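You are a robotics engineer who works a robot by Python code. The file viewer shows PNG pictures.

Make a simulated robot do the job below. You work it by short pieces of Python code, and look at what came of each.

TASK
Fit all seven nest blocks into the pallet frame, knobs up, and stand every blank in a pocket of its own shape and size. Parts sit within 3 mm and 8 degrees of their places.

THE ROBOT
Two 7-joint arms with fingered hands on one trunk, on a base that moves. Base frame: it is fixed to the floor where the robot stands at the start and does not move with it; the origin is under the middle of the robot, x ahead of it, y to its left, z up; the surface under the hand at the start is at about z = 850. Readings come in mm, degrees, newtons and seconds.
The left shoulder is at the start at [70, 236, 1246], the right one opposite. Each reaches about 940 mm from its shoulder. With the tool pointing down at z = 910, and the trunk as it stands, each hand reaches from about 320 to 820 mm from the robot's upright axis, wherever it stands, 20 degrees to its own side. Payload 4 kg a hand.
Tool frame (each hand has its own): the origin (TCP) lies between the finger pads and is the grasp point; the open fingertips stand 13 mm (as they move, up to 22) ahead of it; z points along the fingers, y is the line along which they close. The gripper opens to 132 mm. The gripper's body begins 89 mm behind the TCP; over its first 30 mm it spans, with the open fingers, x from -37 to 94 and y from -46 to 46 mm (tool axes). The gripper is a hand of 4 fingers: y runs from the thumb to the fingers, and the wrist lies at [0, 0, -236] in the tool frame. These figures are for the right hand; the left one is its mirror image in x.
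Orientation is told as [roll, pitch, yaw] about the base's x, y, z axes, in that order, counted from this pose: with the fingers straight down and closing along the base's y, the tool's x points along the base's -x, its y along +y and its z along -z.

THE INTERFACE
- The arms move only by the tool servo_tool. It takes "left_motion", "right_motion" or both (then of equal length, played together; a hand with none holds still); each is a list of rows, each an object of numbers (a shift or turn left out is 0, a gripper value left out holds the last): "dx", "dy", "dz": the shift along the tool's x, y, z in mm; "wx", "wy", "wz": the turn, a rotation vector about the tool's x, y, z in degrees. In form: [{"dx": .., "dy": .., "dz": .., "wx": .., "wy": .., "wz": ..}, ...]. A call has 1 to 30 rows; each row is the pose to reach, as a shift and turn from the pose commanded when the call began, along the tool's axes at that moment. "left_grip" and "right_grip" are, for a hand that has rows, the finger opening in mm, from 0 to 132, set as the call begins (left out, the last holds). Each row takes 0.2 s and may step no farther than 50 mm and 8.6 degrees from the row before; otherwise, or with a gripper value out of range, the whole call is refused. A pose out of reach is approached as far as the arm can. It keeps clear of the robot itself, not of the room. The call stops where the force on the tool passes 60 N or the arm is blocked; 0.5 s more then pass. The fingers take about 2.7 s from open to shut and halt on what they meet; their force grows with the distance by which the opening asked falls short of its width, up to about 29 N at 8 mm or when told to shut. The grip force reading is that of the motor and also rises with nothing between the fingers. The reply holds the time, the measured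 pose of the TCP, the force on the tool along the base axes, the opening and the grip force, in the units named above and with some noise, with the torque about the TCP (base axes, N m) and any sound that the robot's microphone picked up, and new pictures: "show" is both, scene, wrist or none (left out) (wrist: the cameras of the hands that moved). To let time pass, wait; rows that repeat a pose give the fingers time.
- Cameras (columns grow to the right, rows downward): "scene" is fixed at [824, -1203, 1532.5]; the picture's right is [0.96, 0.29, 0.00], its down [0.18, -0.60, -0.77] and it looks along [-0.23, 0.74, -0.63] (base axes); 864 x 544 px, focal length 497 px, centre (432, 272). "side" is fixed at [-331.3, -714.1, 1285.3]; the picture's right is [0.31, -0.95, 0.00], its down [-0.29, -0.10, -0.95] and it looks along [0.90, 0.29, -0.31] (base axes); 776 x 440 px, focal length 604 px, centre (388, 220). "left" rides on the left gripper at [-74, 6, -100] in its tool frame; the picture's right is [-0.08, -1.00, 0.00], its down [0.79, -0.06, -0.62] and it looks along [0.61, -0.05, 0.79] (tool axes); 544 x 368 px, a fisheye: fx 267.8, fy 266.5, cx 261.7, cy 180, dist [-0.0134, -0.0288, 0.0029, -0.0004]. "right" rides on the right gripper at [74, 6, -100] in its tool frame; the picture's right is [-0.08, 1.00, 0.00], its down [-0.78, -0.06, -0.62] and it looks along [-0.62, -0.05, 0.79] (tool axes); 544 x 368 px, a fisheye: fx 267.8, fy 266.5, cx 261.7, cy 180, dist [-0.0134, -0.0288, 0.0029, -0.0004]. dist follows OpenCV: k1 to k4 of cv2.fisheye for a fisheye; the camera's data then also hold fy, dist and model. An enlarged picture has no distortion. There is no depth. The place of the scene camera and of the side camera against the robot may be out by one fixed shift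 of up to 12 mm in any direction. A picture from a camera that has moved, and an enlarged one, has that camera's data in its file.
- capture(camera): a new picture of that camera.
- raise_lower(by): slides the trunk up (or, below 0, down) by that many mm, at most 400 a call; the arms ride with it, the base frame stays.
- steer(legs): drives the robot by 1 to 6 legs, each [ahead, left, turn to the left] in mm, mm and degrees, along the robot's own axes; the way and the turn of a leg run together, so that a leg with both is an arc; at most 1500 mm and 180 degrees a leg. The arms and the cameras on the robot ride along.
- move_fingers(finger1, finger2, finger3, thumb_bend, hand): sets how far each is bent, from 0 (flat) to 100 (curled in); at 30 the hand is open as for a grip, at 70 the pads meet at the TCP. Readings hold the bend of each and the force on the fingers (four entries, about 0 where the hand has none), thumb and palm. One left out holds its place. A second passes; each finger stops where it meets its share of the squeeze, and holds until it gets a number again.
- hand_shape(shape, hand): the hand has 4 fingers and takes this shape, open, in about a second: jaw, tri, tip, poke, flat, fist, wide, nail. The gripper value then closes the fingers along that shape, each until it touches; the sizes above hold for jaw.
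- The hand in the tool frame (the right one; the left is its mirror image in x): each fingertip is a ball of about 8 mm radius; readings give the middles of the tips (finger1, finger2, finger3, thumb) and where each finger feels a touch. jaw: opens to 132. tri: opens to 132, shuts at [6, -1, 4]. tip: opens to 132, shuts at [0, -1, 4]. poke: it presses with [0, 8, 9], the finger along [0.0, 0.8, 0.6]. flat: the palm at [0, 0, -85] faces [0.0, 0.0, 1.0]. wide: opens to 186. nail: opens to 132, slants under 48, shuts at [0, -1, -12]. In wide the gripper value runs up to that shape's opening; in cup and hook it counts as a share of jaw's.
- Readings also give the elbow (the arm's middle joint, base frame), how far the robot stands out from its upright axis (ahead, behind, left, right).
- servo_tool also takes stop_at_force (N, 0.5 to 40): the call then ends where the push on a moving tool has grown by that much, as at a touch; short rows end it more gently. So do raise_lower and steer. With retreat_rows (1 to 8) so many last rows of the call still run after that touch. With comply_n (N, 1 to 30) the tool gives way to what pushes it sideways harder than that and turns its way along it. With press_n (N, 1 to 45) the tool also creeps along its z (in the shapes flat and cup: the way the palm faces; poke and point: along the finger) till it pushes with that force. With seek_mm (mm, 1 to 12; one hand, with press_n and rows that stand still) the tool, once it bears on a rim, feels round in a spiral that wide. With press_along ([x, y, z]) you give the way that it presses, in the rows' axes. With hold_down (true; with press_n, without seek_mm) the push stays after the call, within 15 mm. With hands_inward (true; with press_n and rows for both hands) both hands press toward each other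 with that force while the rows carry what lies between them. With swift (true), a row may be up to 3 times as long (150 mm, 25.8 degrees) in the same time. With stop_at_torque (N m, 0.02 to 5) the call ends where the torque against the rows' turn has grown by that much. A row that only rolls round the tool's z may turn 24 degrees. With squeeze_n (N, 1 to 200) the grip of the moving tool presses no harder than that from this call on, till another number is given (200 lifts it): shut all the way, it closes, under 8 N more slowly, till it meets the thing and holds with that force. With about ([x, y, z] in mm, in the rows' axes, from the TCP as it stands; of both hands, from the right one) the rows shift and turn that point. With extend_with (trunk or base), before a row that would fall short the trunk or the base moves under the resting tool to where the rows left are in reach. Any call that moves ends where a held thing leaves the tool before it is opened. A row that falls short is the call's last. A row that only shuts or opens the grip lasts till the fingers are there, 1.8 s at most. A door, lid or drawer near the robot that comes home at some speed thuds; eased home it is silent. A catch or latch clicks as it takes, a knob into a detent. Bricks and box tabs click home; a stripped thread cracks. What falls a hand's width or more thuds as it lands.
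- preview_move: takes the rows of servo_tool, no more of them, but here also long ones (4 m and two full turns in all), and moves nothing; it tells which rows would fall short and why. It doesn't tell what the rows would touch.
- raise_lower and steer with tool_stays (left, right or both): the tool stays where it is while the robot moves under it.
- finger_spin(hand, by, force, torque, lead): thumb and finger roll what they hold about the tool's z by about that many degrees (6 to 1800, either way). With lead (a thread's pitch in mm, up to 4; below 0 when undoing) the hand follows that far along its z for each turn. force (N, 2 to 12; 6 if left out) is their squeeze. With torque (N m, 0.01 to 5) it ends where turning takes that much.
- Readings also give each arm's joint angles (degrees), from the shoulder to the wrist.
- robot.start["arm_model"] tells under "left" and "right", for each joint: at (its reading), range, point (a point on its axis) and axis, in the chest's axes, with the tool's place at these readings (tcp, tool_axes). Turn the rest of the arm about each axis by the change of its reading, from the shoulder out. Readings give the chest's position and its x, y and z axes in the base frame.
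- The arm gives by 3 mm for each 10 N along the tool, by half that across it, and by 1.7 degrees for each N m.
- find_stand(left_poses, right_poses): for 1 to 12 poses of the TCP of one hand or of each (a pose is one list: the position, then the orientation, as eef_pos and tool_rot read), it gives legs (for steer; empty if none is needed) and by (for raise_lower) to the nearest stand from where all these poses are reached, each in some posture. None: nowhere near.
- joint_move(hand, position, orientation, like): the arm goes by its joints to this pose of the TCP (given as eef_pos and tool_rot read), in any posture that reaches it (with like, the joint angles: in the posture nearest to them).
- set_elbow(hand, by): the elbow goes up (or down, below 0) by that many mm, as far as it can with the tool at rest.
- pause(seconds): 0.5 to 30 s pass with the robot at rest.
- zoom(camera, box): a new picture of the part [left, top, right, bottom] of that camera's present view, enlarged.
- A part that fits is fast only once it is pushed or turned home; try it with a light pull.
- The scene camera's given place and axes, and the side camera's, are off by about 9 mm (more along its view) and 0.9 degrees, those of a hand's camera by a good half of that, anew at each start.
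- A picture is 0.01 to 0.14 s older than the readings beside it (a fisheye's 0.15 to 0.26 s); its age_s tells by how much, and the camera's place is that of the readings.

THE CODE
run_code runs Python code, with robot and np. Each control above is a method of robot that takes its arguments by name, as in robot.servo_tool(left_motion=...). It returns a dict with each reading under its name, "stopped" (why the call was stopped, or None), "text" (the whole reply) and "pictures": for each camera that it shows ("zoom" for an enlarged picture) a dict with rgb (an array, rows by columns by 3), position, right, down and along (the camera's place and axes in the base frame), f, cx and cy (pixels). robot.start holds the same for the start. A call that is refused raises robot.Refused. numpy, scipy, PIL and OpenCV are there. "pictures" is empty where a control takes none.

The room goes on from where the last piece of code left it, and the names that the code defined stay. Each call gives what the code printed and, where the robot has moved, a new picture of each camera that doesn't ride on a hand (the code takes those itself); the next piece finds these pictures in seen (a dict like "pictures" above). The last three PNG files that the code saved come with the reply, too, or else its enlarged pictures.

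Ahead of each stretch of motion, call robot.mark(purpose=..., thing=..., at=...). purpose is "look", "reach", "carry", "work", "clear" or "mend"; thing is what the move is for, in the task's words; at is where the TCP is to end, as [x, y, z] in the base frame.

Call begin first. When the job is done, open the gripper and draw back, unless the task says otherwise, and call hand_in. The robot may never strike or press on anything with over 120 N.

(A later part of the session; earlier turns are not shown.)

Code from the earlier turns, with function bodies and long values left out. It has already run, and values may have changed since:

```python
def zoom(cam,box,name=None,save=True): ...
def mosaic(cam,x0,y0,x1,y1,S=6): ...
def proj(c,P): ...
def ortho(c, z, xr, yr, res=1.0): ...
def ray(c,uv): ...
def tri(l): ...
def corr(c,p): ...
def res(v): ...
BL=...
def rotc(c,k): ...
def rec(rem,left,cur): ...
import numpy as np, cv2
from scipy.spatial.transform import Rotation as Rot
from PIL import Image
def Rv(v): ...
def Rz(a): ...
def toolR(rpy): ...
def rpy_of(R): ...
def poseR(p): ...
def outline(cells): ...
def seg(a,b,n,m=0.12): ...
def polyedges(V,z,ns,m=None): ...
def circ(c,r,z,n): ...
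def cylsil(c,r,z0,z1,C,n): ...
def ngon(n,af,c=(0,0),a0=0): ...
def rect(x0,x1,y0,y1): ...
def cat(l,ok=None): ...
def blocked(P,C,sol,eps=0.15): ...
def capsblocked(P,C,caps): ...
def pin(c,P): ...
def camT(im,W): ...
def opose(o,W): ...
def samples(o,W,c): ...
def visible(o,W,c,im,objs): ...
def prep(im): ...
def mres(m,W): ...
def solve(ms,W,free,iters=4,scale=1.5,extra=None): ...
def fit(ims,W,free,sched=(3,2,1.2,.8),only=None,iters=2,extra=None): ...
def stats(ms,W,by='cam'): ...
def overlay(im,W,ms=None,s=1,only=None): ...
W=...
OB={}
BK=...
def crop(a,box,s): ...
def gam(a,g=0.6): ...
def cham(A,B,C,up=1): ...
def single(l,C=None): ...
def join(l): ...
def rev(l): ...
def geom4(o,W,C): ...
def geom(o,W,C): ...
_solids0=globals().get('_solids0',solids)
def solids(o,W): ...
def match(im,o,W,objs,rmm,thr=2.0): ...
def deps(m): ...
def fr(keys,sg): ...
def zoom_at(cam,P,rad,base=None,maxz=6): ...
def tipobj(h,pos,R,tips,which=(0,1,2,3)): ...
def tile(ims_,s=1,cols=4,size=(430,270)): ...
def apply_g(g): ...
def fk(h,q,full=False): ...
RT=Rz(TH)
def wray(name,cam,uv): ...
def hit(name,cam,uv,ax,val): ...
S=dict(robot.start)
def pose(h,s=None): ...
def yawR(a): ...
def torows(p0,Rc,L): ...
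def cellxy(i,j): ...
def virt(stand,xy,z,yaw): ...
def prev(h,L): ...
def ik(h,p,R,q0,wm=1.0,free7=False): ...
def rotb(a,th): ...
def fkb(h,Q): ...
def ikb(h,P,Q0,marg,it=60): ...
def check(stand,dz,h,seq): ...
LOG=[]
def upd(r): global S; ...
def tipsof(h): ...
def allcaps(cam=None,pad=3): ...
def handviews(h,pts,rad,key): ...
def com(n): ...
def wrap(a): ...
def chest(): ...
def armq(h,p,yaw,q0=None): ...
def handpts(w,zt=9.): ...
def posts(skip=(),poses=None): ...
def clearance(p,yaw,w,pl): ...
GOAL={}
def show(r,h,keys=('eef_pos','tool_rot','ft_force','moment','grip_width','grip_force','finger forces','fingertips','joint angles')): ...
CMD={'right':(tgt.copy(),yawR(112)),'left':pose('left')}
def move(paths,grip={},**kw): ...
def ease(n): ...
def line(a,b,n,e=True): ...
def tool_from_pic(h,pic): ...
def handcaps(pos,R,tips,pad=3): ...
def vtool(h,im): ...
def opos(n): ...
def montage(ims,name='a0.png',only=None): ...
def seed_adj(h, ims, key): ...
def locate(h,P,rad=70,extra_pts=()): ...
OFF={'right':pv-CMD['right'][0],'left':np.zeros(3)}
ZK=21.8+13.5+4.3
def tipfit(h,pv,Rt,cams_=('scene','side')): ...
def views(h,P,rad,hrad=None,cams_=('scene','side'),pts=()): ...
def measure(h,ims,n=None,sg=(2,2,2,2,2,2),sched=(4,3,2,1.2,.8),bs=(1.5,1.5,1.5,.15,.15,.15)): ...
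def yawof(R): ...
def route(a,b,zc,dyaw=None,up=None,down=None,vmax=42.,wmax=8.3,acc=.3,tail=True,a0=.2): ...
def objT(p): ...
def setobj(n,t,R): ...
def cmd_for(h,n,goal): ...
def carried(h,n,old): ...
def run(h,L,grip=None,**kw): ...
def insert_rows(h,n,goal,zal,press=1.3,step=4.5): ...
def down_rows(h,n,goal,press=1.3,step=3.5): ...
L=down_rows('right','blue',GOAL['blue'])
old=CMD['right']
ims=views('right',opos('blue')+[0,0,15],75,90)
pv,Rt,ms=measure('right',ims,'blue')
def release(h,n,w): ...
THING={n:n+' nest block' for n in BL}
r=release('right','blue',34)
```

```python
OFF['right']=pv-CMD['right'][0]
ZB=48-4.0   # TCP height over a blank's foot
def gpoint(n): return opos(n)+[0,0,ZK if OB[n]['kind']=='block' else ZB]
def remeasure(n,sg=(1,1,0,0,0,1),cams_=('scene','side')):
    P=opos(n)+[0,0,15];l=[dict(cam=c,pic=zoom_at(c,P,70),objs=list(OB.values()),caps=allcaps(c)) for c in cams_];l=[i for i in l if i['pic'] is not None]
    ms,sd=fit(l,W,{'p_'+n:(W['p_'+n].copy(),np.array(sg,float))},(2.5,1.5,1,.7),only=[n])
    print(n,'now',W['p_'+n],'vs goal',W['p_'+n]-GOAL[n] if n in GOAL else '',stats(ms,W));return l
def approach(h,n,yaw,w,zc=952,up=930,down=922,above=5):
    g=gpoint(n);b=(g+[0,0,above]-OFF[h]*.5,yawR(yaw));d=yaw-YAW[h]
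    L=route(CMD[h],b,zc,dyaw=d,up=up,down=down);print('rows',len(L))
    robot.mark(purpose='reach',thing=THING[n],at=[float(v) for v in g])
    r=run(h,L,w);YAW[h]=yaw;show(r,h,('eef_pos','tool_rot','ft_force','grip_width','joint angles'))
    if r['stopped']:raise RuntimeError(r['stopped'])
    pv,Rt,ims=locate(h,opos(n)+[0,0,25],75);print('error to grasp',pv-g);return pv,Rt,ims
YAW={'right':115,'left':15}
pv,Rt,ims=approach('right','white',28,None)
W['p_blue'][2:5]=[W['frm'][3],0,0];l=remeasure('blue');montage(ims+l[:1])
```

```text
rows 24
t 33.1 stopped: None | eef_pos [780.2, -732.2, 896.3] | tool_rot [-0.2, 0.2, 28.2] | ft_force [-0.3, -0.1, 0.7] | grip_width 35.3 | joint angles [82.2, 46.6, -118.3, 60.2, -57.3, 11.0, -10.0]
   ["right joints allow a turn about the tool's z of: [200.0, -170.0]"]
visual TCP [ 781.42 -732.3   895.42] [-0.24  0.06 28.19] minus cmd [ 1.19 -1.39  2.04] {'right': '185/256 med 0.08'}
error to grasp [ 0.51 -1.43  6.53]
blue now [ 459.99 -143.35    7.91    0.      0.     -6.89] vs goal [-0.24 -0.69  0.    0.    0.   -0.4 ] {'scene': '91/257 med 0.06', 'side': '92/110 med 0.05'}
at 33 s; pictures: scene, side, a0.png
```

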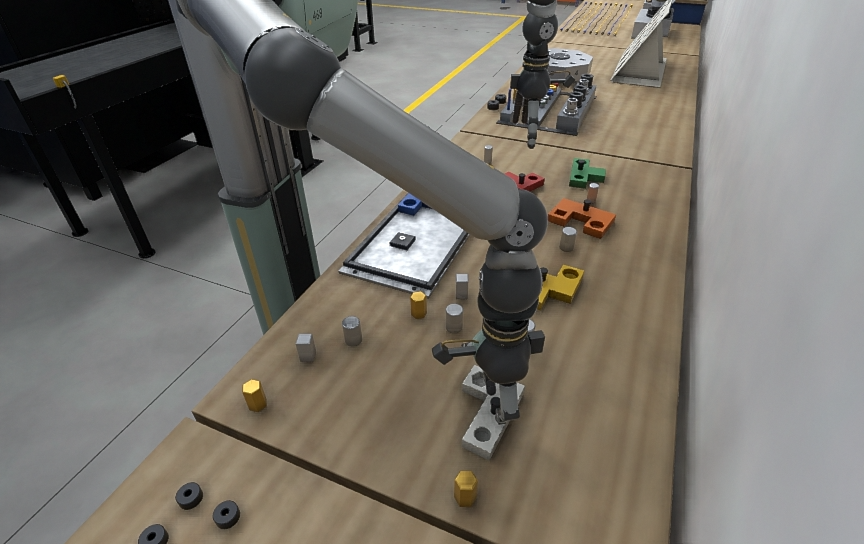

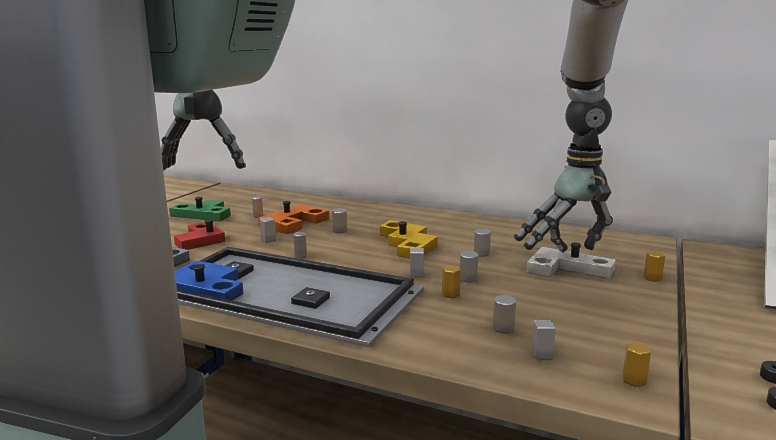

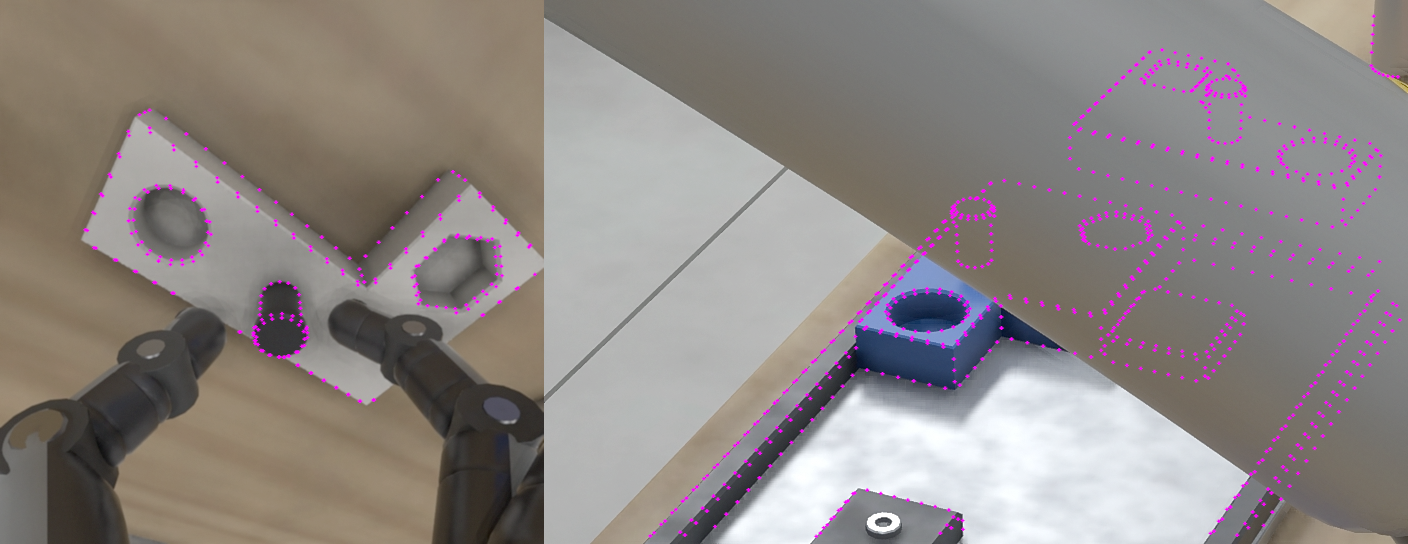

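```python
def allcaps(cam=None,pad=3):
    caps=[]
    for h in('left','right'):
        p,R=pose(h);caps+=handcaps(p,R,tipsof(h),pad)+[(p+R@[0,0,-125],p+R@[0,0,-240],(50 if cam!=h else 42)+pad)]
        if cam!=h:caps+=[(p+R@[0,0,-100],p+R@[(80 if h=='right' else -80),6,-110],22),(p+R@[0,0,-240],p+R@[0,0,-310],50),(p+R@[0,0,-310],np.array(S[h+'_elbow']),55)]
    b=np.array(S['robot x, y, heading']);caps.append((np.array([b[0]-120,b[1],700]),np.array([b[0]-120,b[1],1300]),135))
    return caps
def grasp(h,n,pv,nstill=5,**kw):
    g=gpoint(n);b=(CMD[h][0]+(g-pv),CMD[h][1])
    robot.mark(purpose='reach',thing=THING[n],at=[float(v) for v in g])
    r=move({h:line(CMD[h],b,2,False)+[b]*nstill},{h:0},**kw);show(r,h,('eef_pos','ft_force','grip_width','grip_force','finger forces','fingertips'))
    blk=OB[n]['kind']=='block'
    ims=views(h,opos(n)+[0,0,25],70 if blk else 45,80 if blk else 60);pv,Rt,ms=measure(h,ims,n,sg=(2,2,1,1,1,2 if blk or OB[n]['t'] in 'QH' else 0))
    OFF[h]=pv-CMD[h][0];print('thing in tool',Rt.T@(gpoint(n)-pv));return ims
ims=grasp('right','white',pv);montage(ims)
```

```text
t 35.0 stopped: None | eef_pos [779.6, -729.4, 890.0] | ft_force [0.5, 0.2, -0.2] | grip_width 12.3 | grip_force 29.0 | finger forces [0.0, 25.0, 0.0, 0.0, 25.3, 0.1] | fingertips [[22.5, 94.4, -5.6], [0.5, 10.3, 4.0], [-23.0, 93.7, -4.8], [0.2, -15.4, 2.4]]
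   ['right_touch: [-, [0.6, 5.9, 4.5], -, [-0.3, -8.8, 1.9]]', "right joints allow a turn about the tool's z of: [200.0, -170.0]"]
vTCP [ 780.85 -729.35  888.24] [-0.13 -0.1  28.16] -cmd [1.13 0.13 1.38]
white [ 780.58 -731.15    0.48   -0.32   -0.    -12.73] sd [0.06 0.05 0.05 0.05 0.1  0.05] {'right': '168/230 med 0.11', 'scene': '127/171 med 0.05', 'side': '175/221 med 0.05'}
thing in tool [ 1.09 -1.47 -1.13]
at 35 s; pictures: scene, side, a0.png
```

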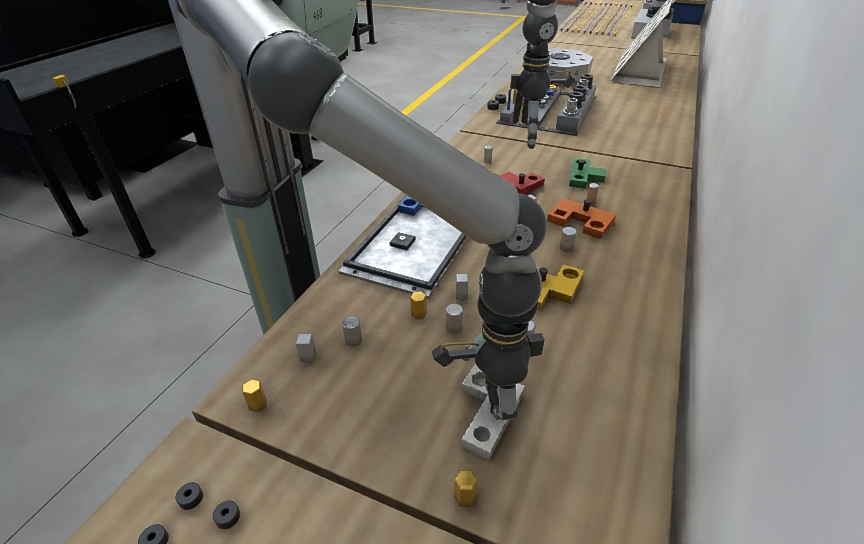

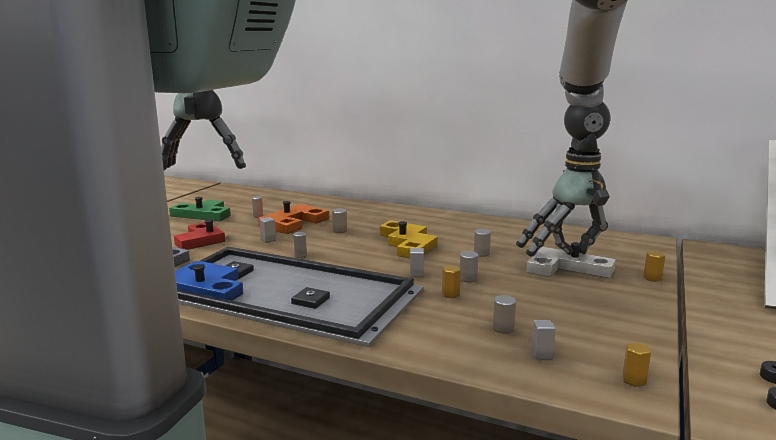

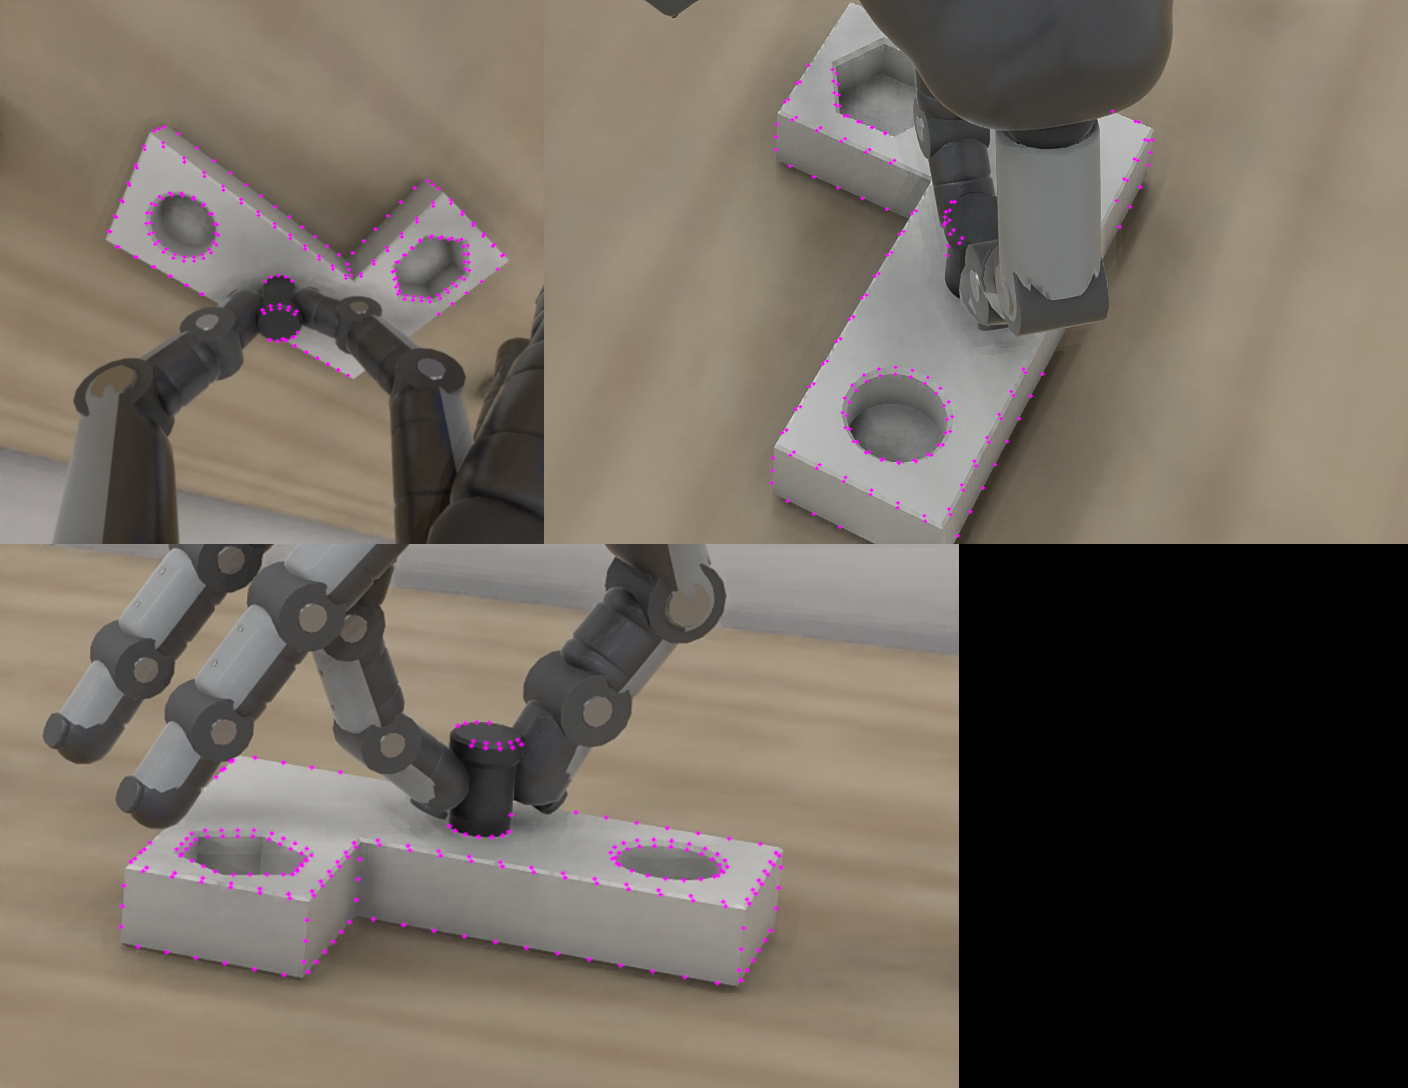

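```python
for l in LOG:
    if 'chest position' in l:print(l['t'],l['chest position'],l['chest axes'][2],l['robot x, y, heading'],l['left_eef_pos'],l['right_eef_pos'])
```

```text
2.8 [4.8, -2.5, 1402.4] [0.0033, -0.0018, 1.0] [-1.6, -3.5, -0.1] [559.0, -5.1, 1130.0] [399.7, -469.8, 1172.7]
5.6 [209.5, -266.5, 1404.7] [0.0039, -0.0027, 1.0] [201.4, -260.9, -0.3] [763.9, -268.6, 1129.3] [603.3, -734.5, 1174.4]
6.5 [208.5, -265.5, 1403.8] [0.0031, -0.0016, 1.0] [201.4, -260.8, -0.3] [763.0, -267.7, 1129.4] [602.2, -732.7, 1175.5]
11.4 [208.7, -265.8, 1404.2] [0.0033, -0.0018, 1.0] [201.4, -260.8, -0.3] [763.1, -267.9, 1129.4] [579.3, -673.7, 1009.3]
14.3 [207.9, -264.6, 1402.6] [0.0032, -0.0008, 1.0] [201.4, -260.8, -0.3] [706.0, -0.2, 1018.6] [577.8, -672.5, 917.9]
15.4 [207.9, -264.5, 1402.6] [0.0032, -0.0007, 1.0] [201.4, -260.8, -0.3] [705.4, 0.5, 1019.6] [580.6, -672.5, 890.5]
16.3 [207.9, -264.4, 1402.6] [0.0031, -0.0006, 1.0] [201.4, -260.8, -0.3] [705.4, 0.6, 1019.6] [580.4, -672.6, 890.8]
17.2 [208.1, -264.5, 1402.6] [0.0033, -0.0007, 1.0] [201.4, -260.8, -0.3] [705.5, 0.5, 1019.6] [579.3, -672.5, 889.4]
22.4 [208.3, -260.4, 1403.4] [0.0036, 0.0016, 1.0] [201.4, -260.8, -0.3] [705.8, 2.1, 1019.0] [461.9, -144.4, 916.6]
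24.3 [208.3, -260.2, 1403.3] [0.0035, 0.0018, 1.0] [201.4, -260.8, -0.3] [705.6, 2.3, 1019.1] [458.5, -141.4, 904.6]
26.0 [208.2, -260.1, 1403.4] [0.0035, 0.0019, 1.0] [201.4, -260.8, -0.3] [705.6, 2.4, 1019.0] [460.2, -144.6, 897.7]
27.5 [208.1, -260.3, 1403.4] [0.0034, 0.0017, 1.0] [201.4, -260.8, -0.3] [705.6, 2.3, 1019.0] [459.6, -144.5, 896.9]
33.1 [208.6, -264.4, 1404.2] [0.0039, -0.0005, 1.0] [201.4, -260.8, -0.3] [705.9, 1.5, 1020.5] [780.2, -732.2, 896.3]
35.0 [208.8, -264.6, 1404.2] [0.0041, -0.0006, 1.0] [201.4, -260.8, -0.3] [705.9, 1.3, 1020.5] [779.6, -729.4, 890.0]
at 35 s; pictures: none, as the robot has not moved
```

```python
def route2(a,b,zc,dyaw,up,down,vmax=42.,i0=1,i1=4):
    """as route, but the turn runs on its own from row i0 to i1 rows before the end"""
    (pa,Ra),(pb,Rb)=a,b;d=wrap(yawof(Rb)-yawof(Ra));d+=360*round((dyaw-d)/360)
    tv=Rot.from_matrix(Rb@(Rz(d)@Ra).T).as_rotvec(degrees=True)
    need=int(np.ceil((abs(d)+np.linalg.norm(tv)*.3)/8.4))+1+i0+i1
    for v in np.arange(vmax,8,-.5):
        L=route((pa,Ra),(pb,Ra),zc,0,up,down,vmax=v,a0=min(.5,8/v),acc=min(.5,12/v))
        if len(L)>=need:break
    n=len(L);m=n-i0-i1;w=np.ones(m);w[0]=w[-1]=.5
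    if abs(d)/w.sum()<6.5 and m>5:w[0]=w[-1]=.3;w[1]=w[-2]=.7
    f=np.r_[np.zeros(i0),np.cumsum(w)/w.sum(),np.ones(i1)]
    return [(p,Rv(tv*ff)@Rz(d*ff)@Ra) for (p,_),ff in zip(L,f)]
def sdist(P,n):
    o=OB[n];t,R=opose(o,W);Q=(P-t)@R;best=np.full(len(P),1e9)
    for V,z0,z1 in _solids0(o,W):
        e=np.roll(V,-1,0)-V;nn=np.c_[e[:,1],-e[:,0]];nn/=np.linalg.norm(nn,axis=1)[:,None]
        a=(Q[:,:2]@nn.T-(nn*V).sum(1)).max(1);b=np.maximum(Q[:,2]-z1,z0-Q[:,2])
        best=np.minimum(best,np.where((a<0)&(b<0),np.maximum(a,b),np.hypot(np.maximum(a,0),np.maximum(b,0))))
    return best
def handpts(w,sq=False):
    P=[]
    def cap(pts,rs):
        for k in range(len(pts)-1):
            for s in np.linspace(0,1,6):P.append([*(np.array(pts[k])*(1-s)+np.array(pts[k+1])*s),rs[k]*(1-s)+rs[k+1]*s])
    for x in(-23,23):
        cap([[x,103,-12],[x,87,-28],[x,68,-48],[x,35,-85]],[10,11,11,12])
        if sq:
            cap([[x,78.5,4],[x,74,-18],[x,62,-43],[x,33,-85]],[10,11,11,12]);cap([[x,92,-4],[x,81,-23],[x,65,-46]],[10,11,11])
    y=w/2+8;cap([[0,y,5],[0,y+19,-7],[0,y*.6+37,-33],[0,33,-85]],[9.5,11,11.5,12])
    y=-w/2-9.5;cap([[0,y,3],[0,y-14,-15],[0,y*.6-36,-42],[0,-33,-85]],[11,12.5,13,13])
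    return np.array(P)
def heldpts(n):
    o=OB[n]
    if o['kind']=='block':V=o['out'][0]*46+o['out'][1]*.3;return np.vstack([cat(polyedges(V,z,24,0.))[0] for z in(0,10,21)])
    V=ngon({'Q':4,'H':6}.get(o['t'],12),W['d_'+n][0],a0=np.pi/4 if o['t']=='Q' else 0);return np.vstack([cat(polyedges(V,z,3,0.))[0] for z in(0,12,24,36)])
def sweep(h,L,w,held=None,skip=(),sq=False):
    H=handpts(w,sq);pts=H[:,:3];rad=H[:,3];k=len(pts)
    if held:
        t,R=opose(OB[held],W);q=(heldpts(held)@R.T+t-CMD[h][0])@CMD[h][1];pts=np.vstack([pts,q]);rad=np.r_[rad,np.zeros(len(q))]
    LL=[];pr=CMD[h]
    for x in L:LL+=line(pr,x,4,False);pr=x
    A=np.vstack([p+pts@R.T for p,R in LL]);rr=np.tile(rad,len(LL));ish=np.tile(np.arange(len(pts))<k,len(LL));row=np.repeat(np.arange(len(LL))//4,len(pts));o=[]
    for n in OB:
        if n==held or n in skip:continue
        near=(np.linalg.norm(A[:,:2]-opos(n)[:2],axis=1)<(260 if n=='frame' else 130 if n in BL else 60))&(A[:,2]<945)
        if near.any():
            d=sdist(A[near],n)-rr[near];j=d.argmin();o.append((round(float(d[j]),1),n,'hand' if ish[near][j] else 'held',int(row[near][j])))
    return sorted(o)[:4]
def plan_carry(h,n,dyaw,hz,lift=78,i0=1,i1=4,w=12,downc=14):
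    hov=GOAL[n]+[0,0,hz,0,0,0];b=cmd_for(h,n,hov);zc=CMD[h][0][2]+lift
    L=route2(CMD[h],b,zc,dyaw,zc-18,b[0][2]+downc,i0=i0,i1=i1)
    print('rows',len(L),'turn',round(dyaw),sweep(h,L,w,n,sq=True),prev(h,L[:30]).split('\n')[0]);return L
L=plan_carry('right','white',186,17);print(np.round([[*p,yawof(R)] for p,R in L],1))
```

```text
rows 29 turn 186 [(5.3, 'frame', 'held', 27), (31.0, 'c7', 'held', 11), (31.0, 'h3', 'held', 11), (33.6, 'q3', 'held', 15)] every row is in reach
[[ 779.7 -729.5  894.5   28. ]
 [ 779.7 -729.5  913.8   32. ]
 [ 779.7 -729.5  938.8   40.1]
 [ 773.1 -722.6  959.6   48.2]
 [ 756.2 -705.1  964.5   56.3]
 [ 738.9 -687.1  964.9   64.4]
 [ 721.5 -669.2  964.9   72.5]
 [ 704.1 -651.2  964.9   80.6]
 [ 686.8 -633.2  964.9   88.7]
 [ 669.4 -615.2  964.9   96.8]
 [ 652.1 -597.2  964.9  104.9]
 [ 634.7 -579.2  964.9  113. ]
 [ 617.4 -561.3  964.9  121.1]
 [ 600.  -543.3  964.9  129.2]
 [ 582.7 -525.3  964.9  137.3]
 [ 565.3 -507.3  964.9  145.4]
 [ 548.  -489.3  964.9  153.5]
 [ 530.6 -471.4  964.9  161.6]
 [ 513.3 -453.4  964.9  169.7]
 [ 495.9 -435.4  964.9  177.8]
 [ 478.6 -417.4  964.7 -174.1]
 [ 461.3 -399.6  961.9 -166. ]
 [ 445.3 -382.9  952.9 -157.9]
 [ 436.4 -373.7  936.2 -149.8]
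 [ 435.3 -372.6  922.6 -145.8]
 [ 435.3 -372.6  915.  -145.8]
 [ 435.3 -372.6  912.  -145.8]
 [ 435.3 -372.6  911.3 -145.8]
 [ 435.3 -372.6  911.3 -145.8]]
at 35 s; pictures: scene, side
```

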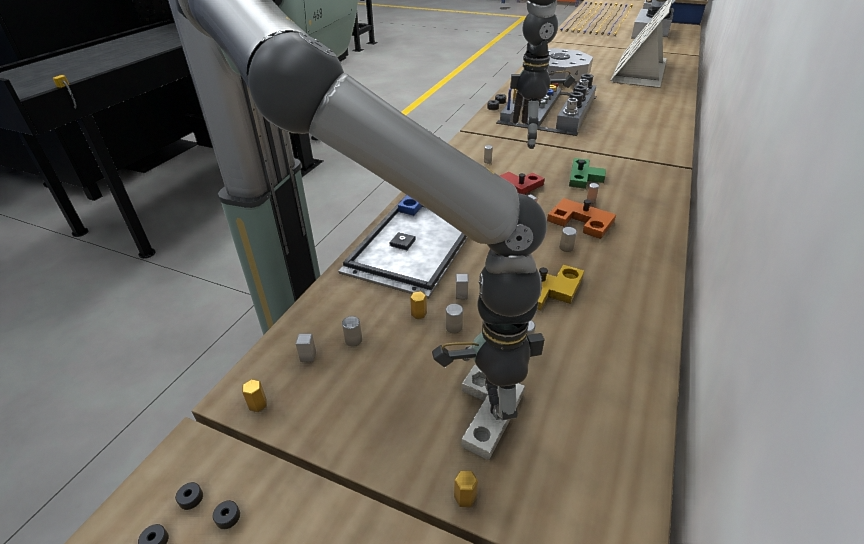

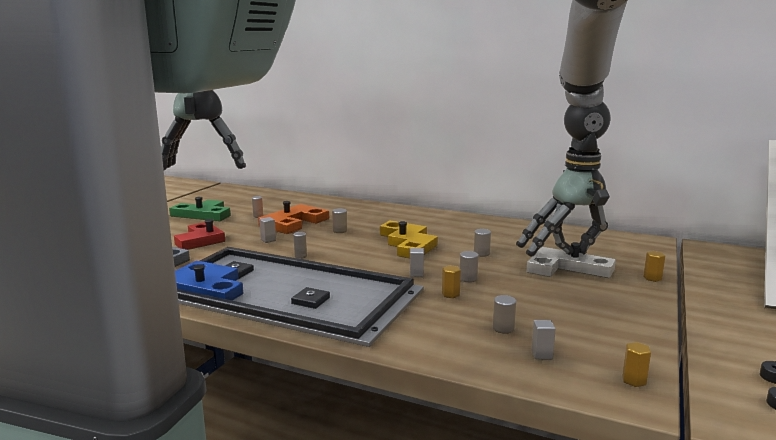

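```python
def look(h,n,sg=None,sched=(4,3,2,1.2,.8)):
    blk=n in BL
    if sg is None:sg=(2,2,2,2,2,2 if blk or OB[n]['t'] in 'QH' else 0)
    ims=views(h,opos(n)+[0,0,15],75 if blk else 45,90 if blk else 60);pv,Rt,ms=measure(h,ims,n,sg,sched);OFF[h]=pv-CMD[h][0]
    e=W['p_'+n]-GOAL[n];e[5]=wrap(e[5]);e[:2]=(RT.T@np.r_[e[:2],0])[:2];print('err (frame axes)',e);return ims
def do_carry(h,n,L,dyaw):
    old=CMD[h];robot.mark(purpose='carry',thing=THING[n],at=[float(v) for v in cmd_for(h,n,GOAL[n])[0]])
    r=run(h,L);show(r,h,('eef_pos','tool_rot','ft_force','grip_width','finger forces','fingertips','joint angles'));YAW[h]+=dyaw;carried(h,n,old)
    return look(h,n)
ims=do_carry('right','white',L,186);montage(ims)
```

```text
t 36.1 stopped: stopped in row 4 (right hand): the held thing left the tool; the commanded pose is now the measured one | eef_pos [781.5, -731.0, 913.2] | tool_rot [0.0, 0.1, 31.5] | ft_force [0.4, 0.3, -0.2] | grip_width 1.0 | finger forces [0.1, 0.1, 0.1, 0.0, 0.1, 0.0] | fingertips [[23.2, 100.8, -11.6], [0.0, 6.8, 5.3], [-22.4, 101.1, -11.1], [-0.1, -12.1, 2.6]] | joint angles [84.2, 47.4, -118.1, 61.9, -59.0, 10.8, -13.1]
   ["right joints allow a turn about the tool's z of: [200.0, -170.0]", 'stopped in row 4 (right hand): the held thing left the tool; the commanded pose is now the measured one']
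vTCP [ 782.53 -730.29  910.36] [-0.05 -0.06 31.47] -cmd [ 1.03  0.71 -2.84]
white [ 784.46 -731.56   27.6     2.62   -2.16  -10.57] sd [0.22 0.23 0.22 0.22 0.41 0.18] {'right': '19/237 med 0.17', 'scene': '19/172 med 0.36', 'side': '18/221 med 0.15'}
err (frame axes) [ 388.7  -318.48   19.69    2.62   -2.16  175.92]
at 36 s; pictures: scene, side, a0.png
```

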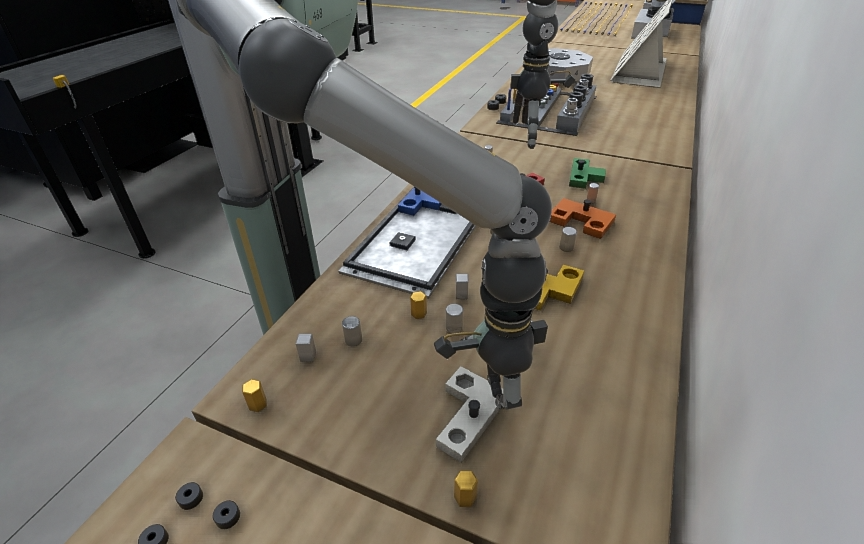

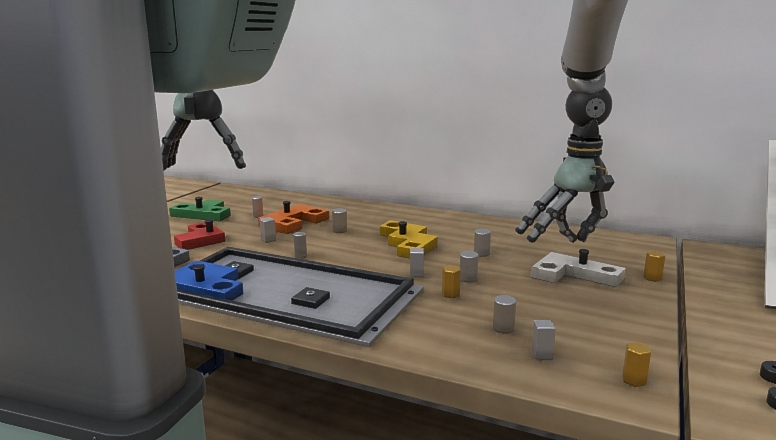

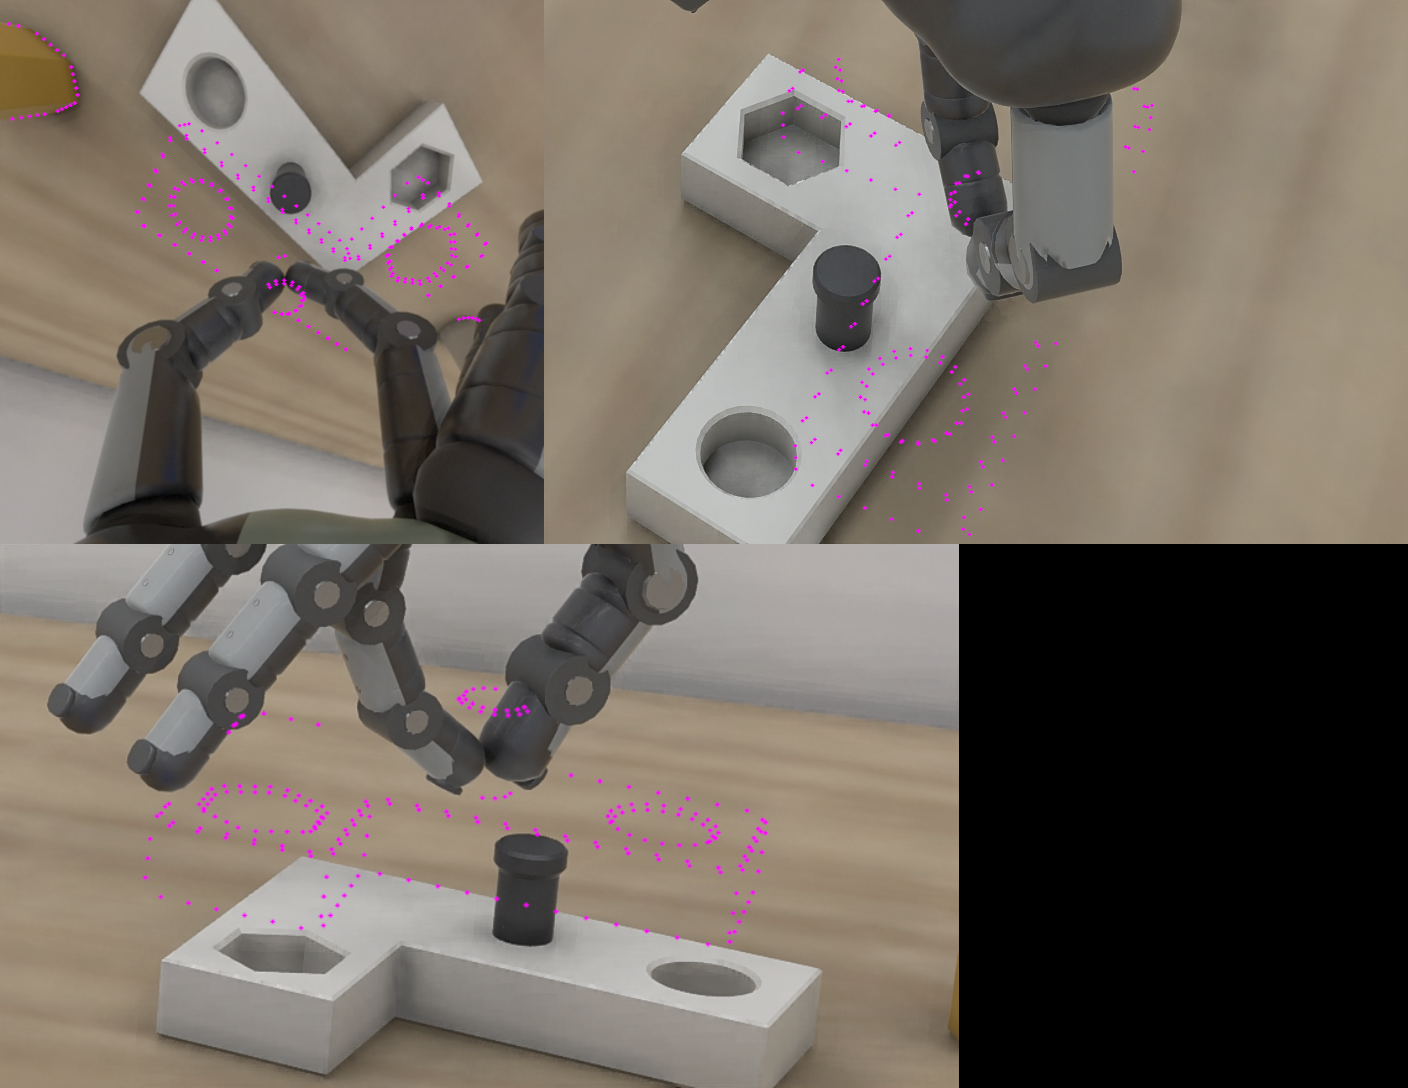

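```python
YAW['right']=31.5
def hitw(im,uv,z):
    c=camT(im,W);d=c[1]@np.array([(uv[0]-c[3])/c[2],(uv[1]-c[4])/c[2],1]);return c[0]+d*(z-c[0][2])/d[2]
k=hitw(ims[1],(846-544,270),849.3+46.7);a=hitw(ims[1],(748-544,451),871.1);print(k,a)
d=k-a;W['p_white']=np.array([k[0],k[1],0,0,0,np.degrees(np.arctan2(d[1],d[0]))-90])
l=remeasure('white',(3,3,0,0,0,3));l2=remeasure('h2');l2=remeasure('c6',(1,1,0,0,0,0))
l2=remeasure('blue')
montage(l)
```

```text
[ 749.99 -745.35  896.  ] [ 735.46 -789.    871.1 ]
white now [ 750.32 -745.6     0.      0.      0.    -18.65] vs goal [ 316.07 -374.41   -7.91    0.      0.   -192.16] {'scene': '200/257 med 0.05', 'side': '188/246 med 0.04'}
h2 now [ 767.74 -866.22    0.      0.      0.     15.3 ] vs goal  {'scene': '45/46 med 0.11', 'side': '45/46 med 0.04'}
c6 now [ 799.79 -555.68    0.      0.      0.     -0.91] vs goal  {'side': '35/38 med 0.06'}
blue now [ 460.04 -143.34    7.91    0.      0.     -6.85] vs goal [-0.18 -0.68  0.    0.    0.   -0.36] {'scene': '21/22 med 0.09', 'side': '91/110 med 0.04'}
at 36 s; pictures: a0.png
```

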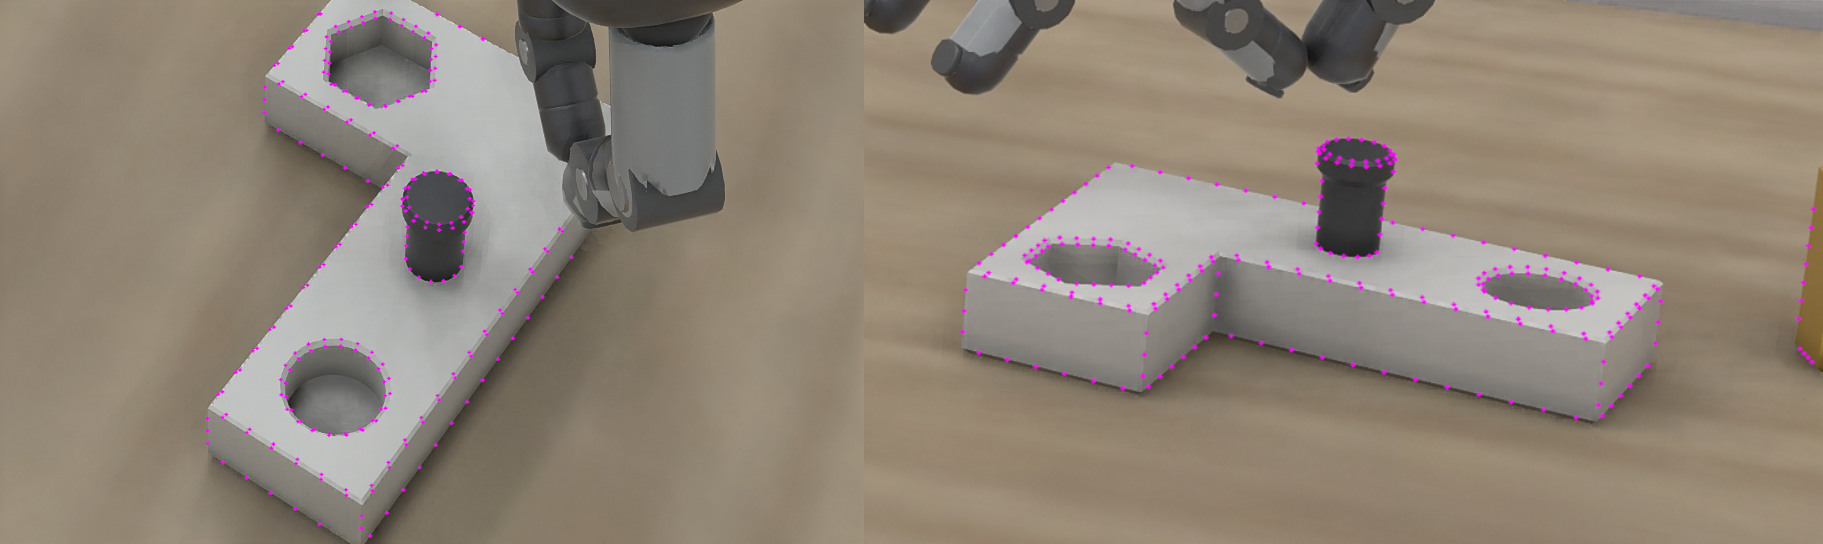

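```python
PC=np.array([0,-.3,4.])
HZ={'block':21.8+15.0,'blank':48-8.}
def gpoint(n):
    t,R=opose(OB[n],W);return t+R@[0,0,HZ[OB[n]['kind']]]
def gR(yaw,al): return yawR(yaw)@Rv([-al,0,0])
def comyaw(n):
    c=com(n);return np.degrees(np.arctan2(c[1],c[0]))+W['p_'+n][5]-90
def gerr(n,pv,Rt): return Rt.T@(gpoint(n)-pv)-PC
yaw=comyaw('white');print(yaw)
Rg=gR(yaw,7);b=(gpoint('white')-Rg@PC-OFF['right']*[.5,.5,0]+[0,0,1.0],Rg)
a=CMD['right'];mid=(np.r_[b[0][:2],916],Rg)
L=line(a,(a[0]*.75+.25*mid[0]+[0,0,4],line(a,mid,4,False)[0][1]),2,False)
L+=line(L[-1],mid,3,False)+[(b[0]+[0,0,z],Rg) for z in(16,8,3,.8,0,0)]
print(sweep('right',L[3:],30),len(L))
robot.mark(purpose='mend',thing='white nest block',at=[float(v) for v in b[0]])
r=run('right',L,30);show(r,'right');YAW['right']=yaw
pv,Rt,ims=locate('right',opos('white')+[0,0,25],75);print('knob in pinch',gerr('white',pv,Rt))
l=[dict(cam=c,pic=zoom_at(c,gpoint('white'),30),objs=[]) for c in('side',)];montage(ims+l)
```

```text
21.521455352828113
[(3.1, 'white', 'hand', 6)] 11
t 38.4 stopped: None | eef_pos [750.6, -744.3, 889.6] | tool_rot [7.1, -0.2, 21.2] | ft_force [0.5, 0.0, 0.8] | moment [0.0, -0.01, -0.03] | grip_width 28.8 | grip_force 0.2 | finger forces [0.0, 0.0, 0.1, 0.1, 0.2, 0.0] | fingertips [[23.5, 101.6, -12.6], [-0.8, 23.5, 6.5], [-22.9, 101.8, -11.6], [-0.1, -24.9, 3.6]] | joint angles [79.2, 50.3, -115.0, 57.8, -58.4, 17.8, -9.4]
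   ["right joints allow a turn about the tool's z of: [200.0, -180.0]"]
visual TCP [ 752.29 -744.06  889.72] [ 6.94 -0.18 21.2 ] minus cmd [ 2.42  2.07 -1.39] {'right': '186/256 med 0.08'}
knob in pinch [ 2.41 -0.85 -0.5 ]
at 38 s; pictures: scene, side, a0.png
```

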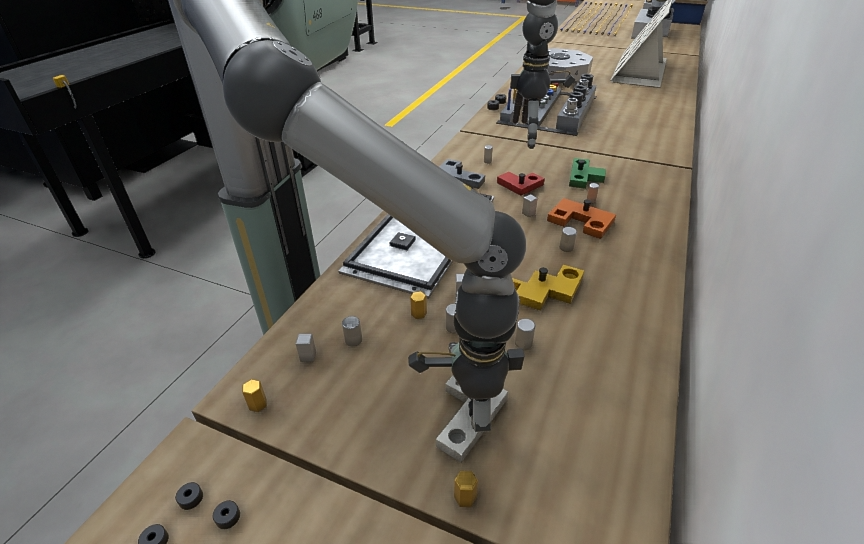

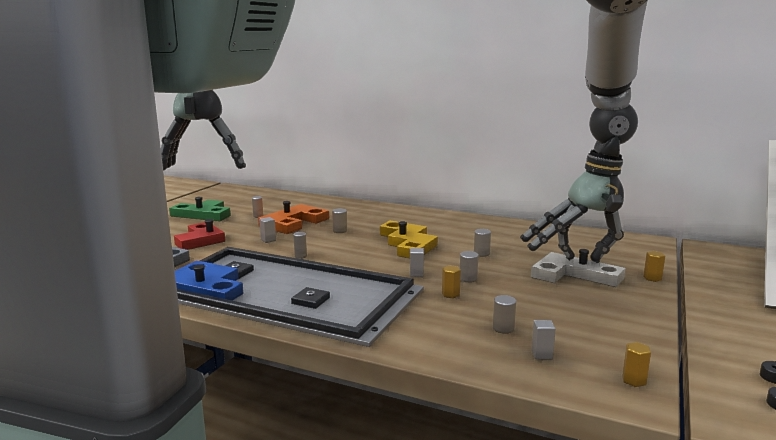

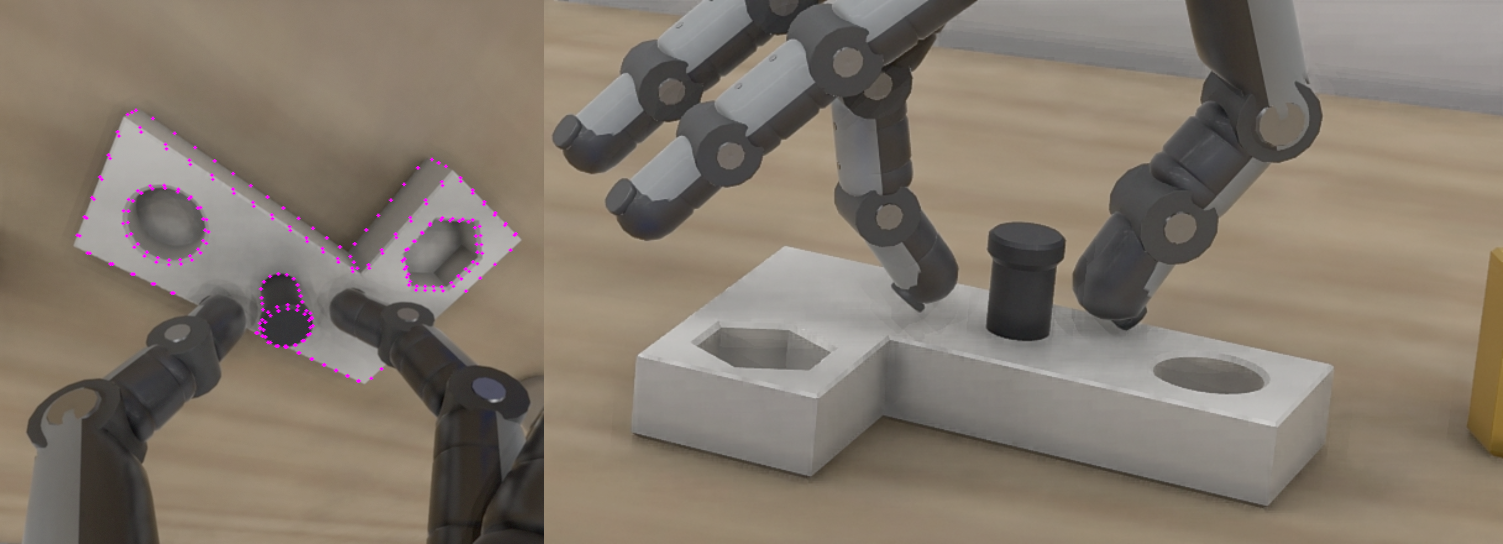

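```python
def nudge(h,dp,n=2,still=2,grip=None,**kw):
    b=(CMD[h][0]+dp,CMD[h][1]);return move({h:line(CMD[h],b,n,False)+[b]*still},{} if grip is None else {h:grip},**kw)
e=gerr('white',pv,Rt)
r=nudge('right',Rt@e*[1,1,0],1,2)
pv,Rt,ims=locate('right',opos('white')+[0,0,25],75);print('knob in pinch',gerr('white',pv,Rt),S['right_fingertips'])
def tipcheck(h,pv,Rt,him):
    T=tipsof(h);l=[];out=[]
    for k,ax,rk in((1,[0,-.75,.65],0),(3,[0,.55,.83],1)):
        q=np.array([0,T[k][1],T[k][2]]);o=dict(name='tips',kind='tips',tips=[(pv+Rt@q,Rt@np.array(ax),rk)])
        W['g']=np.zeros(6);ii=[dict(cam=c,pic=zoom_at(c,pv+Rt@q,20),objs=[o],base='g') for c in('scene','side')];ii=[i for i in ii if i['pic'] is not None]+[{**him,'objs':[o],'caps':None,'base':'g'}]
        ms,sd=fit(ii,W,{'g':(np.zeros(6),np.array([1.5,1.5,1.5,0,0,0]))},(2,1.5,1))
        print('tip',k,'in tool',q-Rt.T@W['g'][:3],stats(ms,W));out+=[gam(overlay(i,W)) for i in ii]
    Image.fromarray(tile(out,cols=3,size=(600,400))).save('a1.png')
tipcheck('right',pv,Rt,ims[0])
```

```text
visual TCP [ 749.32 -746.19  889.72] [ 6.91 -0.25 21.23] minus cmd [ 1.37  1.65 -1.39] {'right': '182/250 med 0.08'}
knob in pinch [-1.12  0.05 -0.38] [[23.5, 101.6, -12.6], [-0.8, 23.5, 6.5], [-22.9, 101.8, -11.6], [-0.1, -24.9, 3.6]]
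tip 1 in tool [ 0.3  23.08  5.01] {'scene': '11/17 med 0.12', 'side': '14/17 med 0.20', 'right': '17/17 med 0.08'}
tip 3 in tool [  0.15 -24.71   3.38] {'scene': '8/17 med 0.12', 'side': '15/17 med 0.12', 'right': '15/17 med 0.12'}
at 39 s; pictures: scene, side, a1.png
```

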